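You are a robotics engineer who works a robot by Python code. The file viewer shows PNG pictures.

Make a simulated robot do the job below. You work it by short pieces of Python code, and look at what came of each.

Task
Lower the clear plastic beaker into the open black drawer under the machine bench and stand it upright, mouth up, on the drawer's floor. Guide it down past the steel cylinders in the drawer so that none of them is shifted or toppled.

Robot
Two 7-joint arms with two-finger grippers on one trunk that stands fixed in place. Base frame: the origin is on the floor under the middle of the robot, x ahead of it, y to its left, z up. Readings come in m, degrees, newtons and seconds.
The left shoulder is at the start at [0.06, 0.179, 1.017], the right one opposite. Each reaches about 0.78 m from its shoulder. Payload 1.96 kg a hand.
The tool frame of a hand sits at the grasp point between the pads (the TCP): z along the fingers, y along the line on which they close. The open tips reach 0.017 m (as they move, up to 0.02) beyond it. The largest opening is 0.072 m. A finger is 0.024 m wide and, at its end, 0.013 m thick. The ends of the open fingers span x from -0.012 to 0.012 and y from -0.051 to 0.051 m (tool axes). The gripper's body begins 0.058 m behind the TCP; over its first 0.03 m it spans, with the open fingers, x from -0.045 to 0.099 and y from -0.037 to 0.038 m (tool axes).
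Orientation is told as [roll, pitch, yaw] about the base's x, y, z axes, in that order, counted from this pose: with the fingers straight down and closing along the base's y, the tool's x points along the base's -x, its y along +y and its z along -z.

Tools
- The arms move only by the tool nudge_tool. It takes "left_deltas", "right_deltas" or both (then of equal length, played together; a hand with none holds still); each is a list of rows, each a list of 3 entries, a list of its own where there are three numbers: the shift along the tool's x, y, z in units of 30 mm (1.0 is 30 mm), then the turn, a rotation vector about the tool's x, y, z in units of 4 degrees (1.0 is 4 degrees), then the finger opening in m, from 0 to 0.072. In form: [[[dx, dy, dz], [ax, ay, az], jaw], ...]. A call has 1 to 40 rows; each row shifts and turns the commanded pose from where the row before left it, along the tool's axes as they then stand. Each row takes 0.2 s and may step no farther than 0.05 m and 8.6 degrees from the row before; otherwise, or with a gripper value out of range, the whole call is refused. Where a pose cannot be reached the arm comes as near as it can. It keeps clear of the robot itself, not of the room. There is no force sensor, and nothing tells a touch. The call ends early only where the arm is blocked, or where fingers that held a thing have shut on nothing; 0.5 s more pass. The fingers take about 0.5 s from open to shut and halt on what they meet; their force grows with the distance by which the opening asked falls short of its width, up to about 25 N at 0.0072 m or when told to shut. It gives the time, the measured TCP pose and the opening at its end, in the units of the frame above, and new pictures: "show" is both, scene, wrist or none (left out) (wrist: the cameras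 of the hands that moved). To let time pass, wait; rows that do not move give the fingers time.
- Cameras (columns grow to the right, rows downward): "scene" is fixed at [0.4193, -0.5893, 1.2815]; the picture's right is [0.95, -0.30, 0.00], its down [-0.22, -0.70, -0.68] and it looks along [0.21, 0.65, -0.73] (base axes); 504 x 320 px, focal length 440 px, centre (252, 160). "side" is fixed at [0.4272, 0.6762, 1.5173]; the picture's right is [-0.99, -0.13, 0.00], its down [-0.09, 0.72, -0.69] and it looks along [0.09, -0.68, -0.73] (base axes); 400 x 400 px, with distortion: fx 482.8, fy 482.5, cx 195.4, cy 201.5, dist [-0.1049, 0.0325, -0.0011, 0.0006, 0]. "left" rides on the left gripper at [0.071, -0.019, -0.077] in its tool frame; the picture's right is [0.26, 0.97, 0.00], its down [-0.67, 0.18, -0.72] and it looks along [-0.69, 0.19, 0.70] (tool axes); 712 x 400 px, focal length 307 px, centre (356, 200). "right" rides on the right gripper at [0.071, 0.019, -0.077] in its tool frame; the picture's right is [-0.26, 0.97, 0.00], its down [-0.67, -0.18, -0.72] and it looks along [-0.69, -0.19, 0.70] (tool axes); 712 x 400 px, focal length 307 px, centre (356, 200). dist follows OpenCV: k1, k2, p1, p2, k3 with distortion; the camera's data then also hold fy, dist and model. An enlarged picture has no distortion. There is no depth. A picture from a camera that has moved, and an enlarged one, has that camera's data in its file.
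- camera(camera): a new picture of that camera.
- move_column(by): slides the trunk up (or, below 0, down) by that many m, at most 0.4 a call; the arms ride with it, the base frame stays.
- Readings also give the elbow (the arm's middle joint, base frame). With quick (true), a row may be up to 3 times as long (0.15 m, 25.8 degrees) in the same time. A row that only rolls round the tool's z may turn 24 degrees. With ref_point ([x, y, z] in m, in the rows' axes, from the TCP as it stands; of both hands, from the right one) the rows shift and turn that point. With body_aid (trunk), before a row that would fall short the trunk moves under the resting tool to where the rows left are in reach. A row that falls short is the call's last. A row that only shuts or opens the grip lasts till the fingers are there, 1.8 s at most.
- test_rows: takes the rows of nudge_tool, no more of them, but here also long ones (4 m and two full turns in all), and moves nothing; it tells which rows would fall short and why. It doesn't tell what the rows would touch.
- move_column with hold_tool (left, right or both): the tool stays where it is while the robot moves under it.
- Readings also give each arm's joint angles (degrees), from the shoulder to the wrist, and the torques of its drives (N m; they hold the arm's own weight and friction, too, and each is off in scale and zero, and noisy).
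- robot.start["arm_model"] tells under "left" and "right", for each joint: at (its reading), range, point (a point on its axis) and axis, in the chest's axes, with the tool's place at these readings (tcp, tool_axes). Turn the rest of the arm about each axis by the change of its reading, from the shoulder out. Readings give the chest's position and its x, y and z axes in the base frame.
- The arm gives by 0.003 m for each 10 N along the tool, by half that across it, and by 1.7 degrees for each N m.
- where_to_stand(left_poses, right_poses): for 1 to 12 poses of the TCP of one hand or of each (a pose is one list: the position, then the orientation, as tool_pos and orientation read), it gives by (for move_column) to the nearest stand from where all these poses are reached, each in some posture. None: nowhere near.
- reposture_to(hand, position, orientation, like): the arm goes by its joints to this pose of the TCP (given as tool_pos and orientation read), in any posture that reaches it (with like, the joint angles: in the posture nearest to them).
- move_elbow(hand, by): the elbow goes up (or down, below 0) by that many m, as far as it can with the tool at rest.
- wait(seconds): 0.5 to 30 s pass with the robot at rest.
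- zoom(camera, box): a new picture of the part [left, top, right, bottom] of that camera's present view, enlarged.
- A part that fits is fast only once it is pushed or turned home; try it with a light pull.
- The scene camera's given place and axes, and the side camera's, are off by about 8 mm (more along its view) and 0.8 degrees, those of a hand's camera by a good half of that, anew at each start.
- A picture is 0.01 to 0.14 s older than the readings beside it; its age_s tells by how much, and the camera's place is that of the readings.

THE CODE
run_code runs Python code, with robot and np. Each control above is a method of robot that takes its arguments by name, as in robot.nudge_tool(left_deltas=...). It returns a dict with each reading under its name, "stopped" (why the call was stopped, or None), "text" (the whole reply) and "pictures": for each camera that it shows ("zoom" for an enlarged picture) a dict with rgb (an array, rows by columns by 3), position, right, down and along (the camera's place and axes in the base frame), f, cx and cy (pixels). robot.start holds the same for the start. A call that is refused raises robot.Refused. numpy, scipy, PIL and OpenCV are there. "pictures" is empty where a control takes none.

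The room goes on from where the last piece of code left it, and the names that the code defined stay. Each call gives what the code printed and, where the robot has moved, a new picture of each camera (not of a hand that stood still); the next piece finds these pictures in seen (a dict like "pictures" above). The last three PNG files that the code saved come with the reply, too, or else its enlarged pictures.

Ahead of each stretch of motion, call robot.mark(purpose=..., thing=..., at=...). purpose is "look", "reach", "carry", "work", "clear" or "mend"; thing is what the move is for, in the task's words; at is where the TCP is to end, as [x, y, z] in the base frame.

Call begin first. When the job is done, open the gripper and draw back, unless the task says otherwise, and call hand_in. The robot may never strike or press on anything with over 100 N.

Request:
begin()

```text
The code runs in /workdir/runs/start0.
time: 0.0
left_tool_pos: [0.4525, 0.1075, 0.8989]
left_orientation: [-0.1, 0.1, -0.1]
left_opening: 0.0719
left_joint angles: [-10.8, 21.6, -0.6, 106.9, 0.3, 51.4, 10.0]
left_joint torques: [-0.05, -10.6, -0.37, -5.08, 0.03, 0.06, 0.03]
left_elbow: [0.1864, 0.1557, 1.2526]
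right_tool_pos: [0.3816, -0.2889, 0.9229]
right_orientation: [0.1, 0.0, -0.1]
right_opening: 0.072
right_joint angles: [11.8, 8.0, -7.5, 120.4, 1.3, 51.6, -20.0]
right_joint torques: [-0.91, -5.91, 0.51, -3.88, -0.04, 0.05, -0.09]
right_elbow: [0.1321, -0.1998, 1.2789]
trunk travel left (down, up): [-0.562, 0.428]
chest position: [0.0022, 0.0003, 1.0169]
chest axes: [[1.0, 0.0, -0.0016], [0.0, 1.0, 0.0005], [0.0016, -0.0005, 1.0]]
at 0 s; pictures: scene, right, left, side
```

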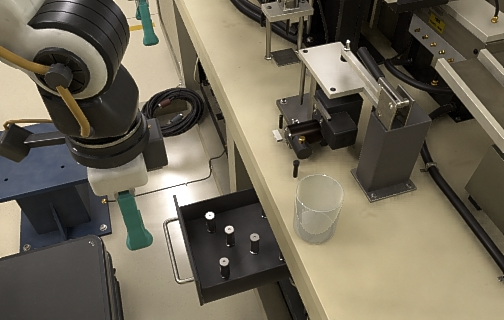

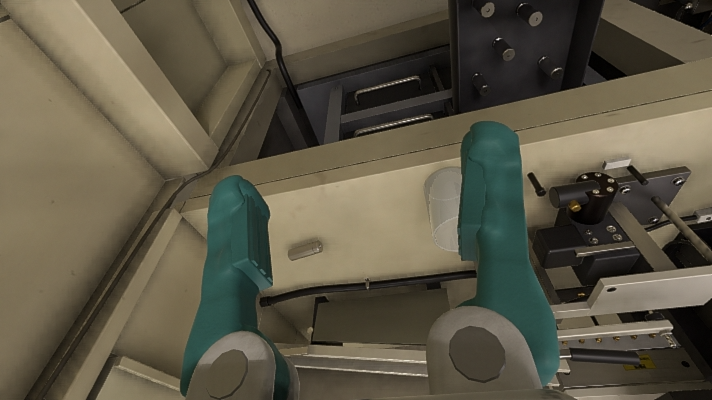

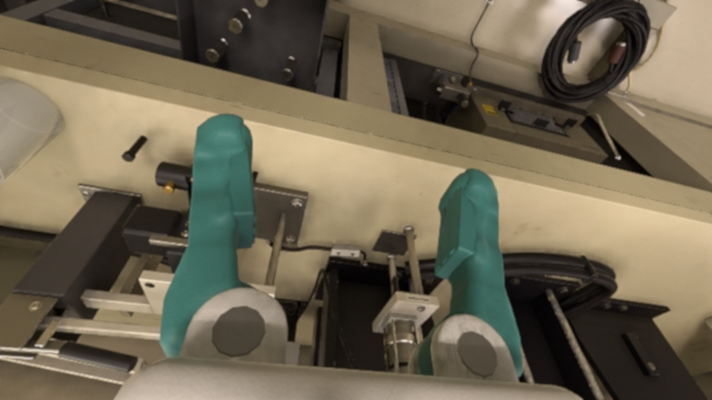

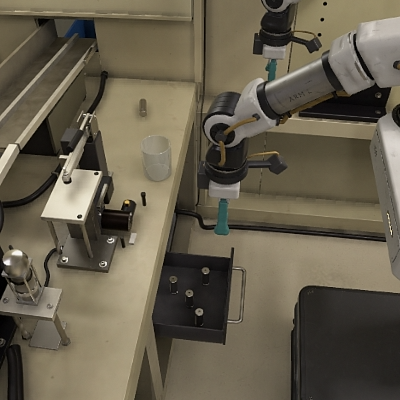

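```python
import json
print(robot.start.keys())
for k,p in robot.start['pictures'].items():
    print(k,{a:(b if a!='rgb' else b.shape) for a,b in p.items()})
print(robot.start['arm_model'])
Z={}
Z['s_dr']=robot.zoom(camera='scene',box=[150,170,330,320])['pictures']
Z['s_bk']=robot.zoom(camera='scene',box=[270,160,370,260])['pictures']
Z['d_dr']=robot.zoom(camera='side',box=[140,235,260,355])['pictures']
for k,v in Z.items():
    for kk,p in v.items(): print(k,kk,{a:(b if a!='rgb' else b.shape) for a,b in p.items()})
```

```text
dict_keys(['stopped', 'text', 'time', 'left_tool_pos', 'left_orientation', 'left_opening', 'left_joint angles', 'left_joint torques', 'left_elbow', 'right_tool_pos', 'right_orientation', 'right_opening', 'right_joint angles', 'right_joint torques', 'right_elbow', 'trunk travel left (down, up)', 'chest position', 'chest axes', 'pictures', 'arm_model'])
scene {'position': array([ 0.4193, -0.5893,  1.2815]), 'right': array([ 0.9531, -0.3027,  0.    ]), 'down': array([-0.2221, -0.6993, -0.6794]), 'along': array([ 0.2057,  0.6475, -0.7338]), 'f': 439.6, 'cx': 252.0, 'cy': 160.0, 'age_s': 0.048, 'rgb': (320, 504, 3)}
right {'position': array([ 0.3104, -0.2693,  1.0018]), 'right': array([ 0.263 ,  0.9648, -0.0025]), 'down': array([ 0.6753, -0.1822,  0.7147]), 'along': array([ 0.6891, -0.1896, -0.6994]), 'f': 306.9, 'cx': 356.0, 'cy': 200.0, 'age_s': 0.02, 'rgb': (400, 712, 3)}
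left {'position': array([0.3816, 0.0882, 0.9733]), 'right': array([-2.616e-01,  9.652e-01, -1.000e-04]), 'down': array([0.6742, 0.1829, 0.7155]), 'along': array([ 0.6906,  0.1872, -0.6985]), 'f': 306.9, 'cx': 356.0, 'cy': 200.0, 'age_s': 0.024, 'rgb': (400, 712, 3)}
side {'position': array([0.4272, 0.6762, 1.5173]), 'right': array([-0.9921, -0.1251,  0.    ]), 'down': array([-0.091 ,  0.7215, -0.6864]), 'along': array([ 0.0859, -0.681 , -0.7272]), 'f': 482.8, 'cx': 195.4, 'cy': 201.5, 'fy': 482.5, 'dist': array([-0.1049,  0.0325, -0.0011,  0.0006,  0.    ]), 'model': 'radial', 'age_s': 0.022, 'rgb': (400, 400, 3)}
{'left': {'at': [-10.82, 21.59, -0.64, 106.93, 0.29, 51.45, 10.04], 'range': [[-129.0, 129.0], [-18.0, 155.0], [-147.0, 147.0], [2.0, 147.0], [-164.0, 164.0], [-115.0, 55.0], [-172.0, 172.0]], 'point': [[0.0586, 0.179, -0.0996], [0.0584, 0.179, 0.0004], [0.0876, 0.1735, 0.0757], [0.1872, 0.1548, 0.2389], [0.2856, 0.1372, 0.2037], [0.4498, 0.1081, 0.0714], [0.45, 0.1081, 0.0014]], 'axis': [[-0.0016, 0.0005, 1.0], [0.1878, 0.9822, -0.0002], [-0.36, 0.0687, -0.9304], [0.1775, 0.9841, 0.0039], [-0.7714, 0.1367, 0.6216], [0.1744, 0.9847, 0.0], [-0.0021, 0.0004, 1.0]], 'slides': [False, False, False, False, False, False, False], 'tcp': [0.4502, 0.1081, -0.1166], 'tool_axes': [[-1.0, 0.0001, -0.0021], [0.0001, 1.0, -0.0004], [0.0021, -0.0004, -1.0]]}, 'right': {'at': [11.79, 8.0, -7.47, 120.42, 1.3, 51.6, -20.02], 'range': [[-129.0, 129.0], [-18.0, 155.0], [-147.0, 147.0], [2.0, 147.0], [-164.0, 164.0], [-115.0, 55.0], [-172.0, 172.0]], 'point': [[0.0586, -0.1781, -0.0994], [0.0584, -0.1781, 0.0006], [0.0693, -0.1803, 0.0808], [0.1271, -0.197, 0.2632], [0.2214, -0.2305, 0.2283], [0.3784, -0.2877, 0.0965], [0.3786, -0.2878, 0.0265]], 'axis': [[0.0016, -0.0005, -1.0], [0.2044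, 0.9789, -0.0001], [0.1347, -0.028, 0.9905], [0.3288, 0.9442, -0.018], [0.7378, -0.2687, -0.6192], [0.342, 0.9397, -0.0003], [0.0022, -0.0011, -1.0]], 'slides': [False, False, False, False, False, False, False], 'tcp': [0.3789, -0.2879, -0.0915], 'tool_axes': [[-1.0, -0.0004, -0.0022], [-0.0004, 1.0, -0.0011], [0.0022, -0.0011, -1.0]]}}
s_dr zoom {'position': array([ 0.4193, -0.5893,  1.2815]), 'right': array([ 0.9531, -0.3027,  0.    ]), 'down': array([-0.2221, -0.6993, -0.6794]), 'along': array([ 0.2057,  0.6475, -0.7338]), 'f': 937.8, 'cx': 277.6, 'cy': -21.3, 'age_s': 0.048, 'rgb': (320, 504, 3)}
s_bk zoom {'position': array([ 0.4193, -0.5893,  1.2815]), 'right': array([ 0.9531, -0.3027,  0.    ]), 'down': array([-0.2221, -0.6993, -0.6794]), 'along': array([ 0.2057,  0.6475, -0.7338]), 'f': 1406.7, 'cx': 34.4, 'cy': 0.0, 'age_s': 0.048, 'rgb': (320, 504, 3)}
d_dr zoom {'position': array([0.4272, 0.6762, 1.5173]), 'right': array([-0.9921, -0.1251,  0.    ]), 'down': array([-0.091 ,  0.7215, -0.6864]), 'along': array([ 0.0859, -0.681 , -0.7272]), 'f': 1580.7, 'cx': 184.7, 'cy': -109.9, 'age_s': 0.022, 'rgb': (400, 400, 3)}
at 0 s; pictures: 002_zoom.png, 003_zoom.png, 004_zoom.png
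```

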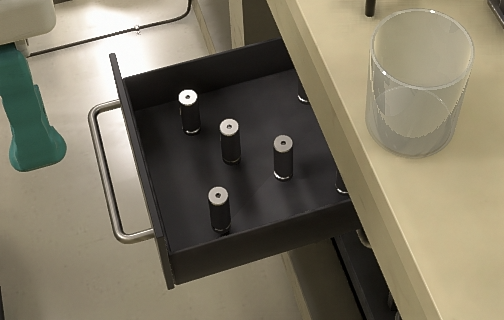

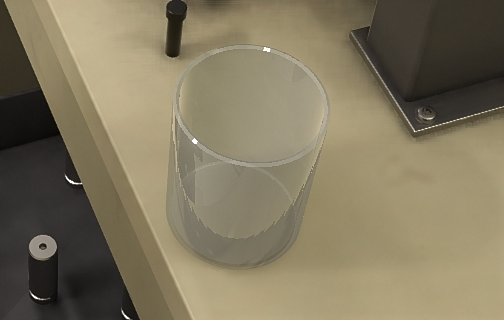

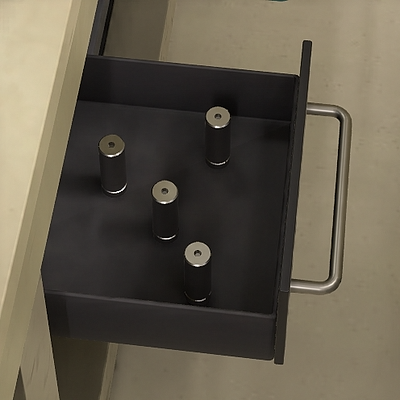

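```python
from PIL import Image
import cv2
def zm(cam,box):
    return robot.zoom(camera=cam,box=box)['pictures']['zoom']
def save(p,name,s=2,gamma=1.0):
    im=p['rgb'] if isinstance(p,dict) else p
    im=(255*(im/255.)**gamma).astype(np.uint8)
    Image.fromarray(cv2.resize(im,None,fx=s,fy=s,interpolation=cv2.INTER_CUBIC)).save(name)
for k in list(Z): Z[k]=Z[k]['zoom']
Z['r_dr']=zm('right',[430,0,640,130])
Z['l_dr']=zm('left',[160,0,360,110])
Z['d_bk']=zm('side',[120,120,195,195])
save(Z['r_dr'],'a.png',2,.6);save(Z['l_dr'],'b.png',2,.6);save(Z['d_bk'],'c.png',2)
```

```text
at 0 s; pictures: a.png, b.png, c.png
```

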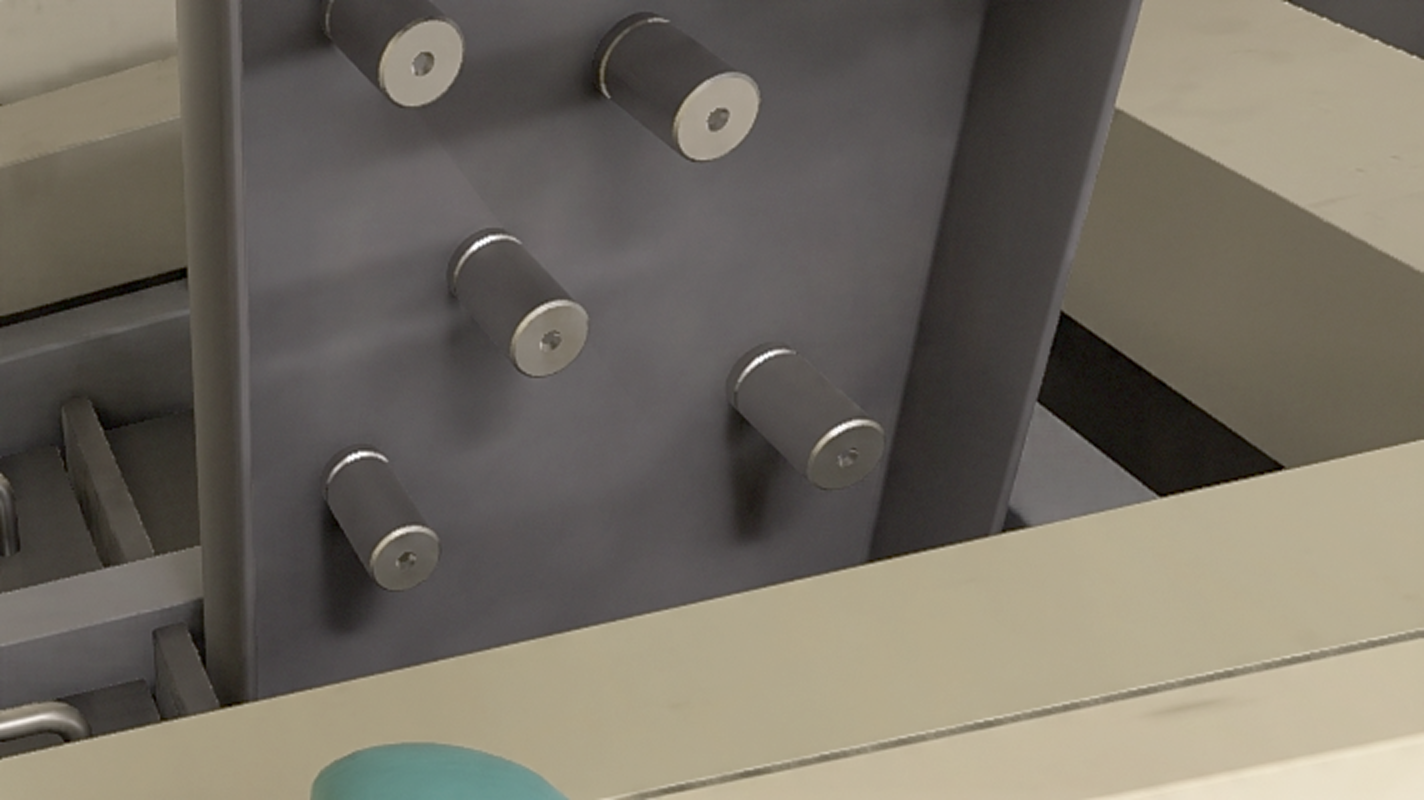

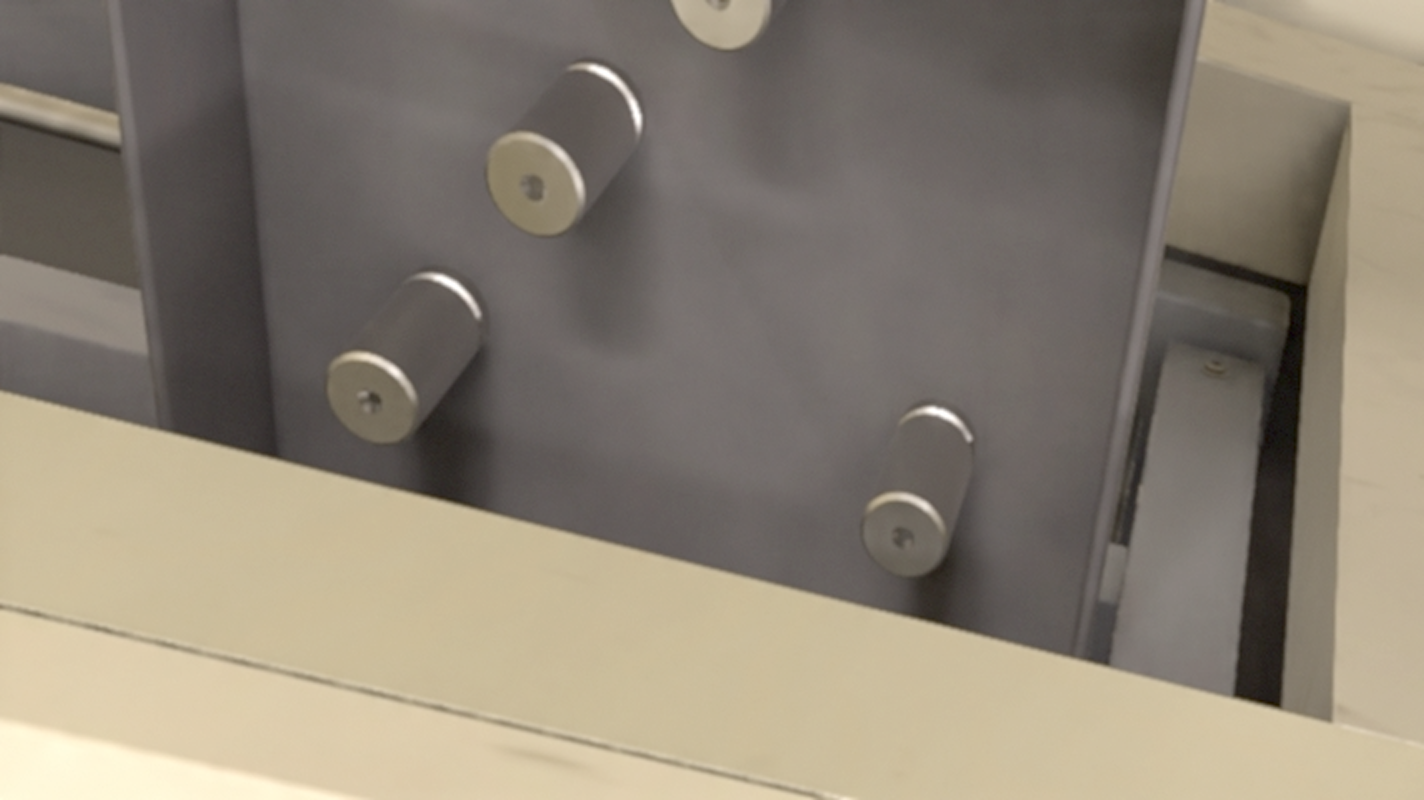

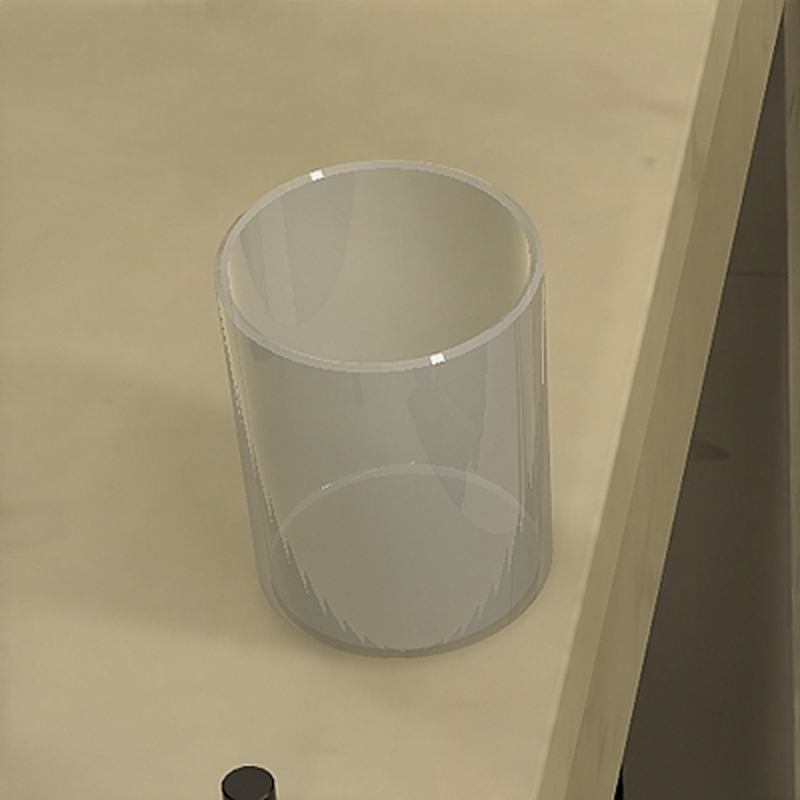

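```python
def ray(p,u,v):
    d=p['along']+p['right']*(u-p['cx'])/p['f']+p['down']*(v-p['cy'])/p['f']
    return p['position'],d/np.linalg.norm(d)
def tri(obs):
    A=np.zeros((3,3));b=np.zeros(3)
    rs=[ray(*o) for o in obs]
    for o,d in rs:
        M=np.eye(3)-np.outer(d,d);A+=M;b+=M@o
    X=np.linalg.solve(A,b)
    return X,[round(float(np.linalg.norm(np.cross(X-o,d))),4) for o,d in rs]
def proj(p,X):
    d=np.asarray(X)-p['position'];z=d@p['along']
    return np.stack([p['cx']+p['f']*(d@p['right'])/z,p['cy']+p['f']*(d@p['down'])/z],-1)
def onz(p,u,v,z):
    o,d=ray(p,u,v);return o+d*(z-o[2])/d[2]
OBS={'A':[('s_dr',188,96),('d_dr',198,253)],
'B':[('s_dr',229.5,126),('d_dr',164.5,191),('r_dr',358.5,59.5),('l_dr',359,-1)],
'C':[('s_dr',283,142.5),('d_dr',111.5,144.5),('r_dr',275,169.5),('l_dr',267,93)],
'D':[('s_dr',218,195),('d_dr',218,117),('r_dr',211,31.5)],
'E':[('r_dr',203,279.5),('l_dr',185,200)],
'F':[('r_dr',424,228.5),('l_dr',451.5,268)],
'rim':[('s_bk',252,105),('d_bk',190,133)],
'bot':[('s_bk',236,215),('d_bk',202,280)]}
np.set_printoptions(precision=4,suppress=True)
for k,o in OBS.items(): print(k,*tri([(Z[a],u,v) for a,u,v in o]))
Z['r_bk']=zm('right',[400,140,640,275])
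Z['l_bk']=zm('left',[0,60,240,195])
Z['d_m']=zm('side',[40,160,170,290])
save(Z['r_bk'],'a.png',2,.8);save(Z['l_bk'],'b.png',2,.8);save(Z['d_m'],'c.png',2)
```

```text
A [0.5044 0.033  0.4161] [0.0067, 0.0067]
B [ 0.5391 -0.0203  0.4191] [0.0055, 0.0081, 0.003, 0.0015]
C [ 0.5883 -0.0594  0.4197] [0.0053, 0.0077, 0.0028, 0.0014]
D [ 0.5045 -0.0976  0.4175] [0.006, 0.0082, 0.0025]
E [ 0.6473 -0.0989  0.4243] [0.0014, 0.0014]
F [0.6466 0.0299 0.4266] [0.002, 0.002]
rim [ 0.6425 -0.2199  0.7522] [0.0036, 0.0036]
bot [ 0.6434 -0.2203  0.6589] [0.0047, 0.0047]
at 0 s; pictures: a.png, b.png, c.png
```

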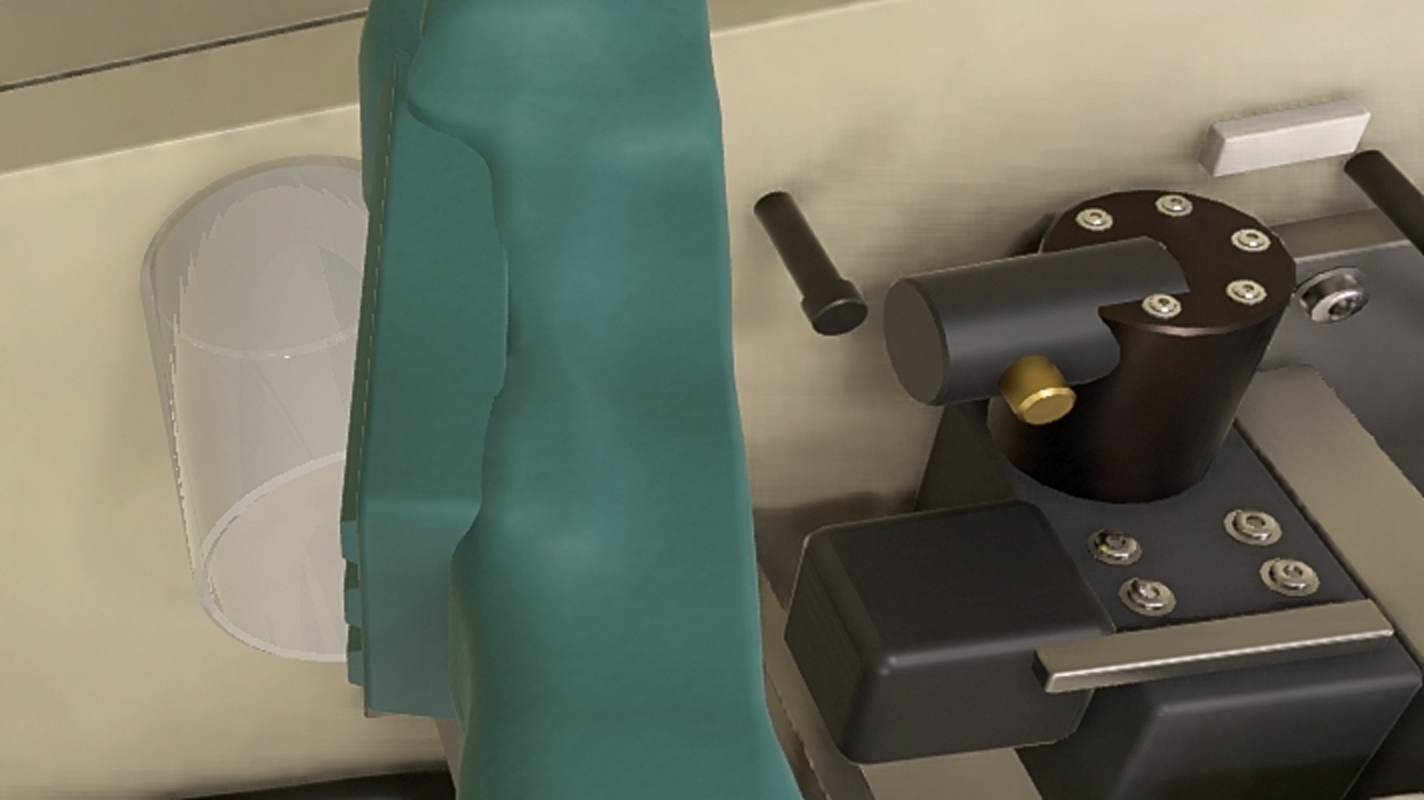

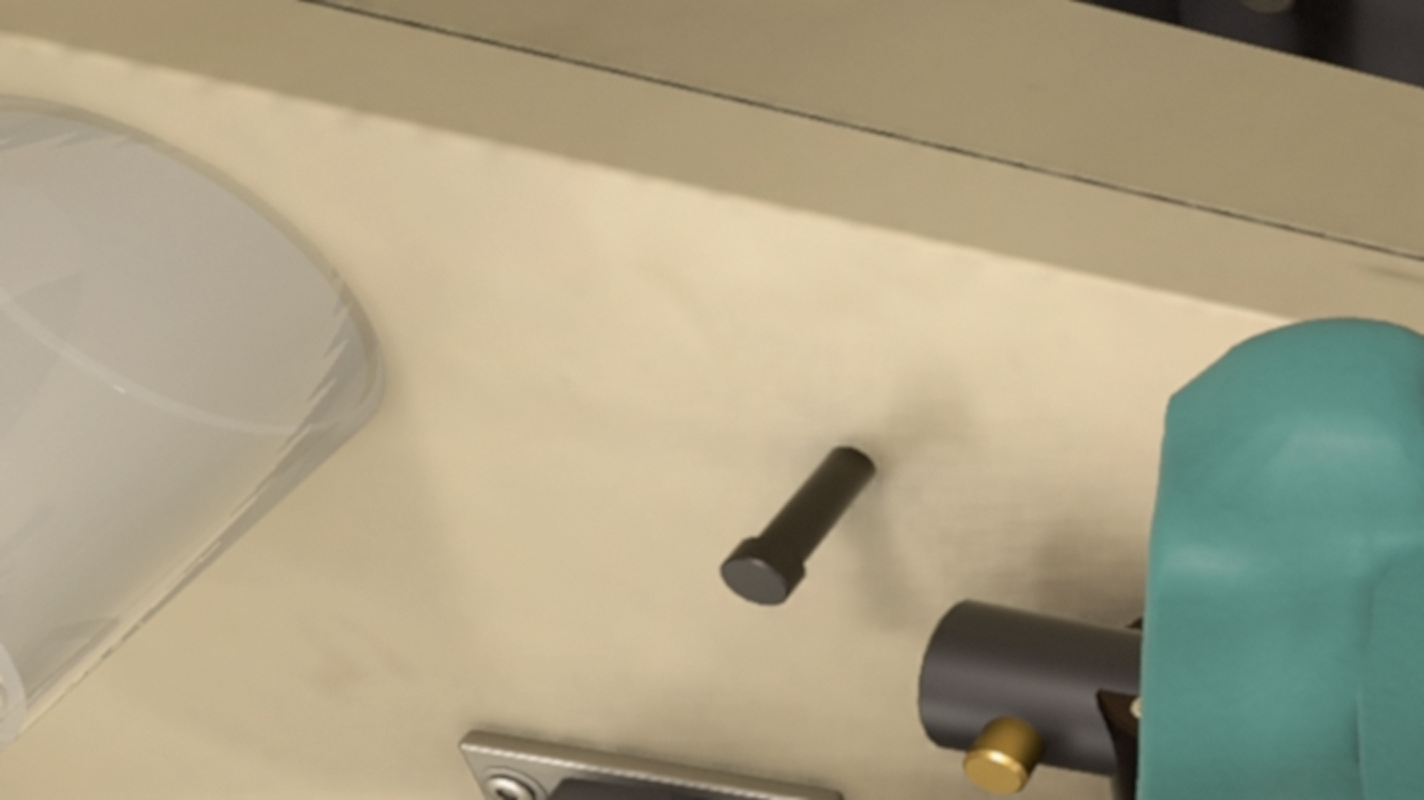

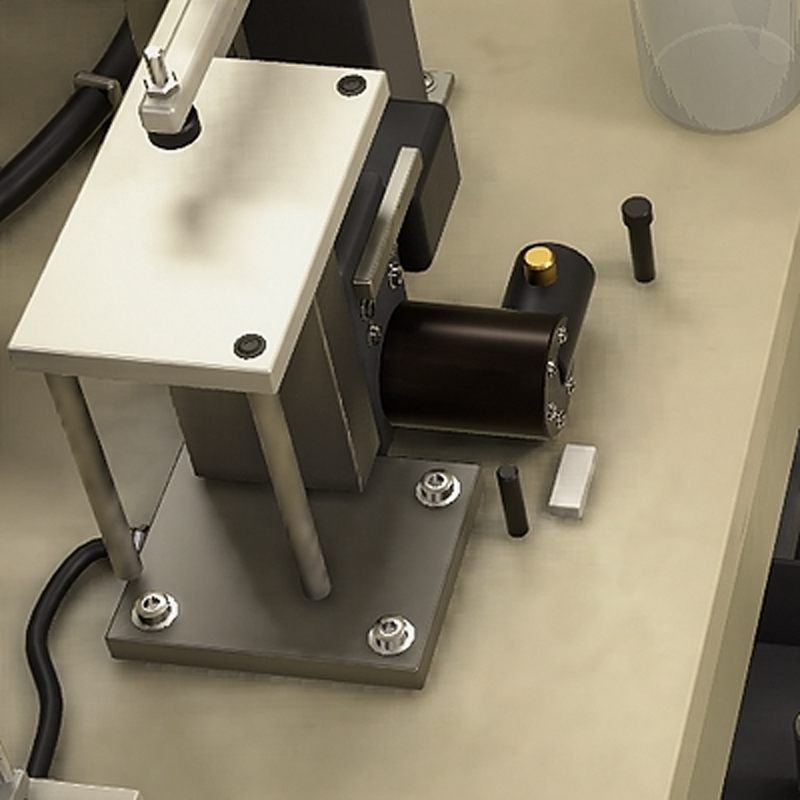

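```python
Z['s_m']=zm('scene',[260,80,440,210])
Z['s_f']=zm('scene',[80,160,200,260])
Z['d_f']=zm('side',[185,160,275,250])
save(Z['s_m'],'a.png',3,.8);save(Z['s_f'],'b.png',2,.8);save(Z['d_f'],'c.png',2)
```

```text
at 0 s; pictures: a.png, b.png, c.png
```

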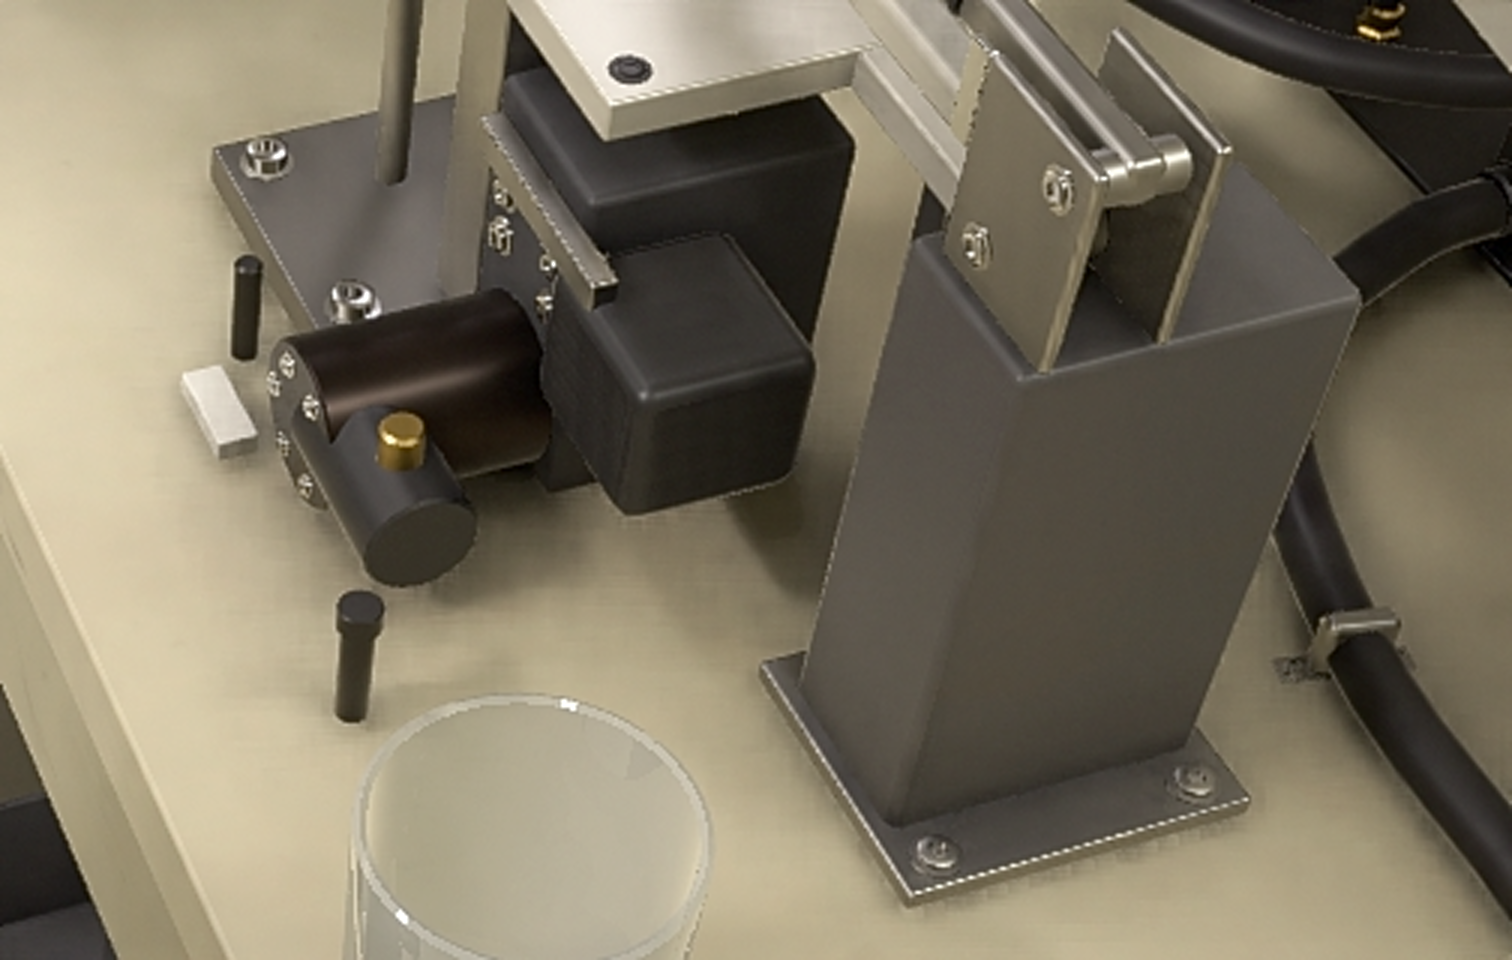

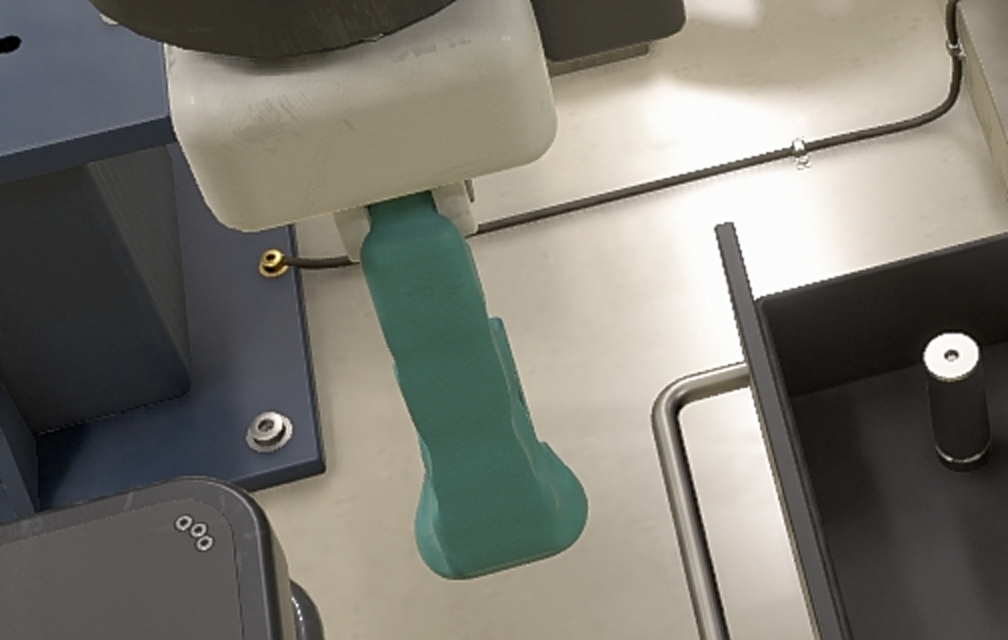

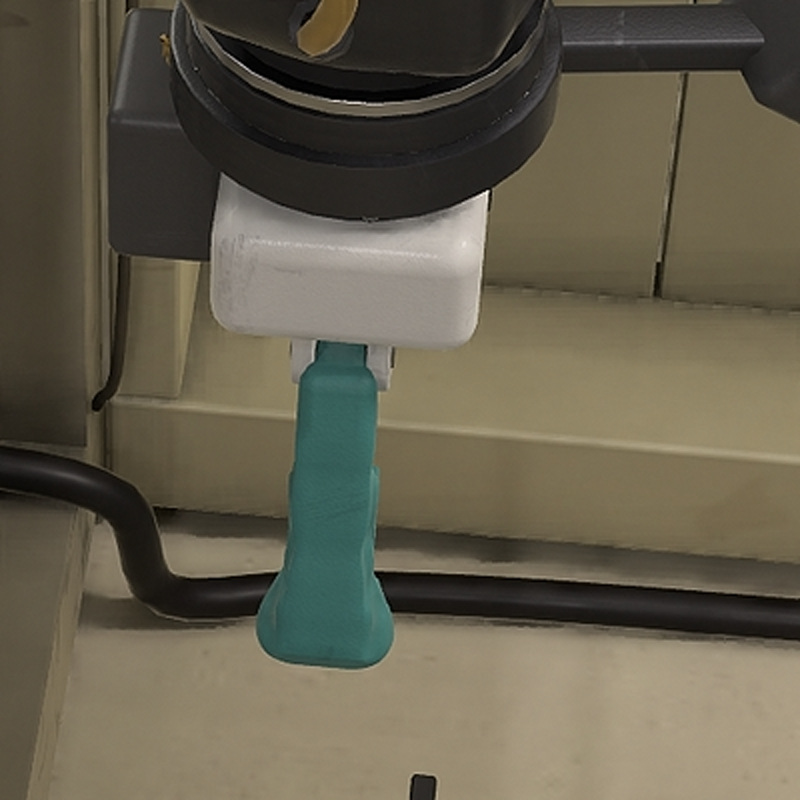

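```python
Z['d_g']=zm('side',[170,80,330,240])
save(Z['s_dr'],'a.png',3,.55);save(Z['d_dr'],'b.png',3,.55);save(Z['d_g'],'c.png',3,.8)
```

```text
at 0 s; pictures: a.png, b.png, c.png
```

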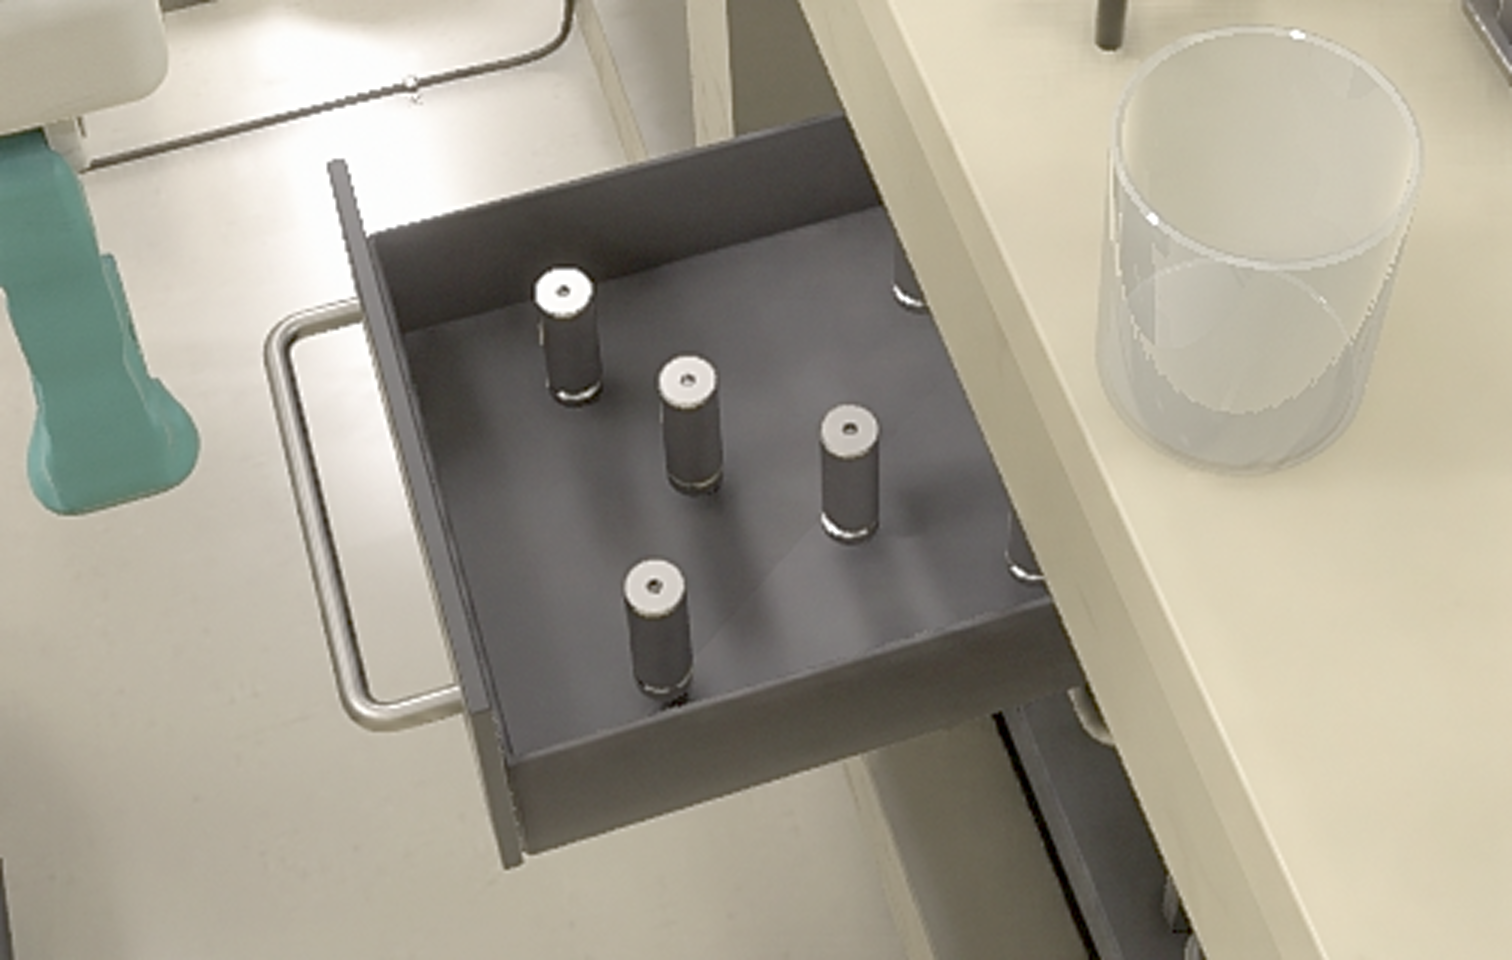

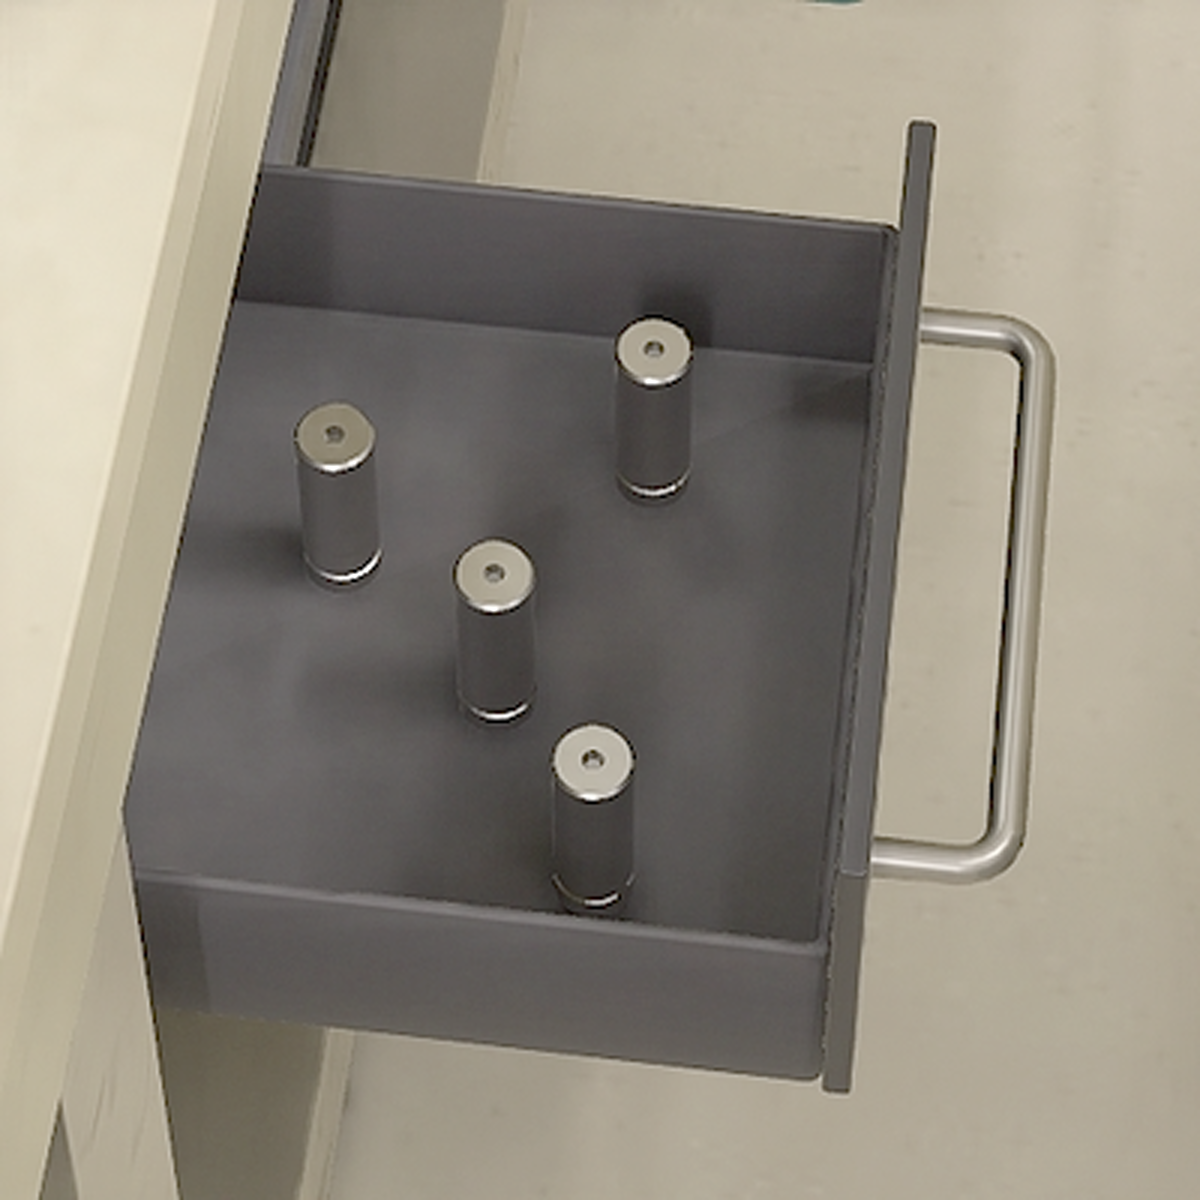

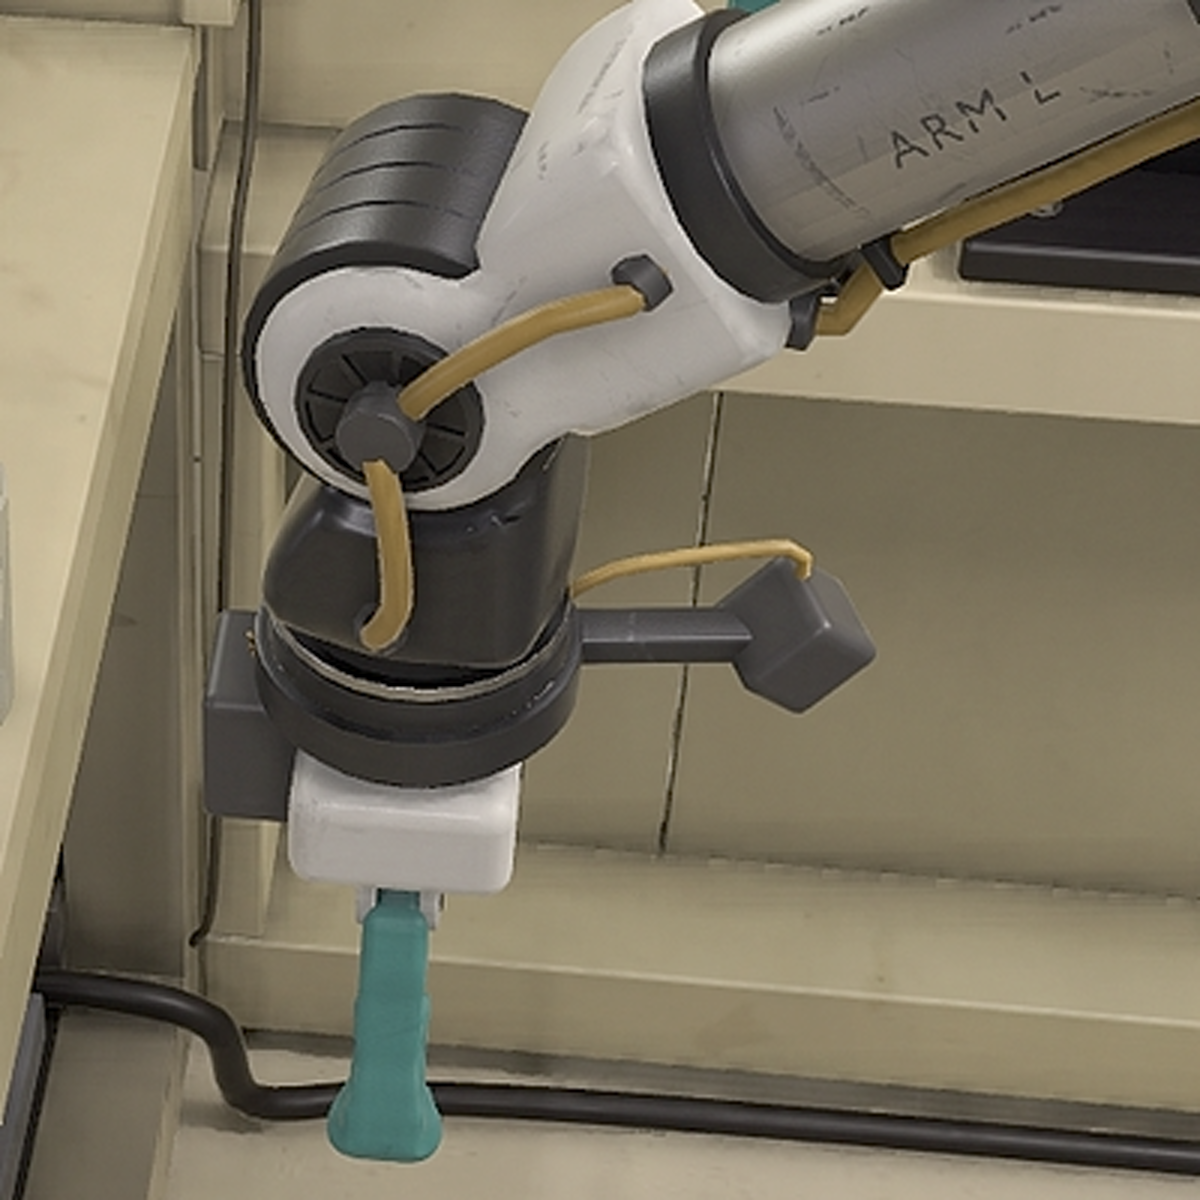

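```python
from scipy.spatial.transform import Rotation as Ro
from scipy.optimize import least_squares
R0=np.diag([-1.,1,-1])
def rotm(o): return Ro.from_euler('xyz',o,degrees=True).as_matrix()@R0
def eul(R): return Ro.from_matrix(R@R0.T).as_euler('xyz',degrees=True)
def S(k,u,v,s): return (k,u/s,v/s)
OBS={'A':[S('s_dr',564,290,3),S('d_dr',593,759,3)],
'B':[S('s_dr',688,380,3),S('d_dr',494,572,3),S('r_dr',717,117,2),S('l_dr',719,-2,2)],
'C':[S('s_dr',850,429,3),S('d_dr',335,434,3),S('r_dr',550,339,2),S('l_dr',534,186,2)],
'D':[S('s_dr',655,586,3),S('d_dr',654,349,3),S('r_dr',422,62,2)],
'E':[S('r_dr',406,559,2),S('l_dr',371,399,2)],
'F':[S('r_dr',847,456,2),S('l_dr',903,536,2)],
'bolt':[S('r_bk',838,314,2),S('l_bk',754,581,2),S('d_m',637,207,2),S('s_m',360,606,3)],
'brass':[S('r_bk',1046,404,2),S('l_bk',996,771,2),S('d_m',539,257,2),S('s_m',402,428,3)],
'pb1':[S('r_bk',1337,301,2),S('d_m',437,481,2),S('s_m',351,292,3)],
'pb2':[S('d_m',390,627,2),S('s_m',265,150,3)],
'ts':[S('d_m',351,84,2),S('s_m',631,68,3)],
'pin':[S('d_m',508,472,2),S('s_m',248,263,3)],
'ped':[S('s_m',936,848,3),S('l_bk',508,792,2)],
'fpl':[S('s_dr',336,161,3),S('d_dr',853,873,3)],
'fpr':[S('s_dr',478,708,3),S('d_dr',922,123,3)],
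}
CAM={'s':0,'d':1,'r':2,'l':3}
def corr(p,e):
    B=np.stack([p['right'],p['down'],p['along']],1)
    B2=B@Ro.from_rotvec(e[3:]).as_matrix()
    q=dict(p);q['position']=p['position']+B@e[:3];q['right'],q['down'],q['along']=B2.T
    return q
st=robot.start
KN=[(S('s_f',510,567,2),np.array(st['right_tool_pos'])+rotm(st['right_orientation'])@[0,-0.046,0.015],(2,12)),
    (S('d_f',324,667,2),np.array(st['left_tool_pos'])+rotm(st['left_orientation'])@[0,0.046,0.015],(2,12))]
def BA(extra=None):
    names=list(OBS)
    X0=np.array([tri([(Z[a],u,v) for a,u,v in OBS[k]])[0] for k in names])
    def res(x):
        E=x[:24].reshape(4,6);X=x[24:].reshape(-1,3);r=[]
        C={k:corr(Z[k],E[CAM[k[0]]]) for k in set([a for o in OBS.values() for a,_,_ in o]+[k[0][0] for k in KN])}
        for k,P in zip(names,X):
            for a,u,v in OBS[k]: r+=list((proj(C[a],P)-[u,v])/0.8)
        for (a,u,v),P,s in KN: r+=list((proj(C[a],P)-[u,v])/s)
        zz=X[:6,2];r+=list((zz-zz.mean())/0.0003)
        for i,s in enumerate([1,1,.55,.55]):
            r+=list(E[i]/(s*np.array([.005,.005,.008,.008,.008,.008])))
        return np.array(r)
    s=least_squares(res,np.r_[np.zeros(24),X0.ravel()],x_scale=0.01)
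    cov=np.linalg.inv(s.jac.T@s.jac);sd=np.sqrt(np.diag(cov))
    print('cost',s.cost,len(s.fun),np.abs(s.fun).max())
    return s.x[:24].reshape(4,6),dict(zip(names,s.x[24:].reshape(-1,3))),dict(zip(names,sd[24:].reshape(-1,3)))
E,P,SD=BA()
print(E)
for k in P: print(k,P[k],SD[k])
def CZ(k): return corr(Z[k],E[CAM[k[0]]])
```

```text
cost 7.9700826495811095 114 1.8147183301748848
[[ 0.0006 -0.0031 -0.0082 -0.002  -0.0028  0.0145]
 [ 0.0006  0.0003  0.0036  0.003  -0.0053  0.0051]
 [ 0.0003 -0.0021  0.0035  0.0009  0.0005 -0.0028]
 [ 0.0002  0.0013 -0.0023 -0.0011  0.0009  0.0009]]
A [0.5057 0.0321 0.4206] [0.0018 0.0024 0.0046]
B [ 0.5391 -0.0211  0.4206] [0.0018 0.0023 0.0046]
C [ 0.5885 -0.0603  0.4206] [0.002  0.0023 0.0046]
D [ 0.5043 -0.0991  0.4206] [0.0017 0.0022 0.0046]
E [ 0.6481 -0.0994  0.4207] [0.0023 0.0024 0.0046]
F [0.6484 0.0302 0.4206] [0.0023 0.0025 0.0046]
bolt [ 0.6558 -0.1044  0.6999] [0.0017 0.002  0.0028]
brass [ 0.6839 -0.0611  0.7125] [0.0018 0.0021 0.0028]
pb1 [0.7069 0.0235 0.6784] [0.002  0.0022 0.003 ]
pb2 [0.7068 0.0903 0.6783] [0.0021 0.0024 0.0031]
ts [ 0.7395 -0.0516  0.8053] [0.002  0.0022 0.0025]
pin [0.6771 0.0287 0.6942] [0.0018 0.0022 0.003 ]
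ped [ 0.7699 -0.1972  0.6698] [0.0024 0.0023 0.0031]
fpl [0.4353 0.0829 0.4668] [0.0016 0.0024 0.0044]
fpr [ 0.435  -0.1504  0.4682] [0.0015 0.0023 0.0043]
at 0 s; pictures: none, as the robot has not moved
```

```python
def fitcirc(pts,x0):
    def res(x): return [np.linalg.norm(onz(CZ(k),u,v,x[2])[:2]-x[:2])-x[3] for k,u,v in pts]
    s=least_squares(res,x0);return s.x,np.abs(s.fun).max()
rim=[S('d_bk',*a,2) for a in [(216,272),(385,160),(545,258),(370,373),(250,203),(500,193)]]+[S('s_dr',*a,3) for a in [(1112,150),(1260,26),(1423,155),(1275,270)]]+[S('r_bk',*a,2) for a in [(195,580),(338,452),(330,661),(240,640)]]
print('rim',*fitcirc(rim,[.64,-.22,.75,.037]))
bot=[S('d_bk',*a,2) for a in [(400,658),(552,570),(262,595),(500,630),(310,640)]]+[S('s_dr',*a,3) for a in [(1235,472),(1097,365),(1340,430)]]+[S('r_bk',*a,2) for a in [(310,155),(142,275),(200,192)]]+[S('l_bk',*a,2) for a in [(10,97),(385,375),(260,192)]]
print('bot',*fitcirc(bot,[.64,-.22,.66,.037]))
def fitline(pts,x0,free=False): # line along y: x=a+b*y, z
    def res(x): 
        r=[]
        for k,u,v in pts:
            p=onz(CZ(k),u,v,x[1]);r.append(p[0]-x[0]-x[2]*p[1])
        return r
    s=least_squares(res,x0+[0]);return s.x,np.abs(s.fun).max()
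print('top edge',fitline([S('s_dr',882,0,3),S('s_dr',1328,958,3),S('d_dr',203,0,3),S('d_dr',0,965,3),S('r_bk',0,176,2),S('r_bk',950,0,2),S('l_bk',0,32,2),S('l_bk',1290,318,2),S('d_bk',712,0,2),S('d_bk',537,800,2)],[.59,.66]))
print('apron bottom',fitline([S('s_dr',798,0,3),S('s_dr',1208,958,3),S('d_dr',295,0,3),S('d_dr',124,810,3),S('r_dr',0,760,2),S('r_dr',1424,441,2),S('l_dr',0,391,2),S('l_dr',1330,722,2),S('d_bk',785,0,2),S('d_bk',617,800,2)],[.6,.57]))
# cylinder bottoms: nearest point of the base
for n,k,u,v in [('C','s_dr',850,544),('B','s_dr',694,496),('D','s_dr',664,702),('C','d_dr',345,589),('B','d_dr',497,727),('D','d_dr',653,503)]:
    o,d=ray(CZ(k),u/3,v/3);t=(np.linalg.norm(P[n][:2]-o[:2])-0.010)/np.linalg.norm(d[:2]);print(n,k,o+t*d)
print('cyl dia',np.linalg.norm(onz(CZ('d_dr'),553/3,762/3,.4206)-onz(CZ('d_dr'),635/3,762/3,.4206)),np.linalg.norm(onz(CZ('s_dr'),625/3,588/3,.4206)-onz(CZ('s_dr'),686/3,588/3,.4206)))
print('wall corner L',tri([(CZ('s_dr'),378/3,238/3),(CZ('d_dr'),818/3,940/3)]))
print('wall corner R',tri([(CZ('s_dr'),515/3,757/3),(CZ('d_dr'),884/3,234/3)]))
for z in (.36,.365,.37):
    print(z,'floor L',onz(CZ('s_dr'),405/3,335/3,z),onz(CZ('s_dr'),882/3,206/3,z),onz(CZ('r_dr'),985/2,10/2,z),onz(CZ('r_dr'),872/2,555/2,z))
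    print(z,'floor R',onz(CZ('d_dr'),870/3,365/3,z),onz(CZ('d_dr'),240/3,299/3,z),onz(CZ('l_dr'),238/2,0,z),onz(CZ('l_dr'),277/2,450/2,z))
```

```text
rim [ 0.6443 -0.2202  0.7553  0.0377] 0.0009417531666681134
bot [ 0.6439 -0.2194  0.6637  0.0356] 0.0011070901446278217
top edge (array([ 0.5996,  0.6611, -0.0009]), np.float64(0.003518722245432212))
apron bottom (array([0.6   , 0.5558, 0.0003]), np.float64(0.0007637597505448255))
C s_dr [ 0.5852 -0.0698  0.3576]
B s_dr [ 0.5355 -0.0306  0.3565]
D s_dr [ 0.5015 -0.1088  0.3556]
C d_dr [ 0.5867 -0.0505  0.3579]
B d_dr [ 0.5378 -0.0112  0.3584]
D d_dr [ 0.5029 -0.0892  0.3587]
cyl dia 0.021403461568333854 0.021155407928882982
wall corner L (array([0.4436, 0.0775, 0.422 ]), [0.0007, 0.0007])
wall corner R (array([ 0.4434, -0.1462,  0.4211]), [0.0, 0.0])
0.36 floor L [0.4464 0.0748 0.36  ] [0.6472 0.0749 0.36  ] [0.553  0.0757 0.36  ] [0.7246 0.077  0.36  ]
0.36 floor R [ 0.4447 -0.1438  0.36  ] [ 0.6332 -0.1451  0.36  ] [ 0.5874 -0.1452  0.36  ] [ 0.6984 -0.146   0.36  ]
0.365 floor L [0.4463 0.0712 0.365 ] [0.6459 0.0713 0.365 ] [0.5511 0.073  0.365 ] [0.7214 0.0743 0.365 ]
0.365 floor R [ 0.4447 -0.1403  0.365 ] [ 0.6323 -0.1415  0.365 ] [ 0.5857 -0.1433  0.365 ] [ 0.6959 -0.1441  0.365 ]
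0.37 floor L [0.4461 0.0676 0.37  ] [0.6447 0.0677 0.37  ] [0.5492 0.0703 0.37  ] [0.7181 0.0716 0.37  ]
0.37 floor R [ 0.4446 -0.1367  0.37  ] [ 0.6314 -0.138   0.37  ] [ 0.584  -0.1414  0.37  ] [ 0.6933 -0.1422  0.37  ]
at 0 s; pictures: none, as the robot has not moved
```

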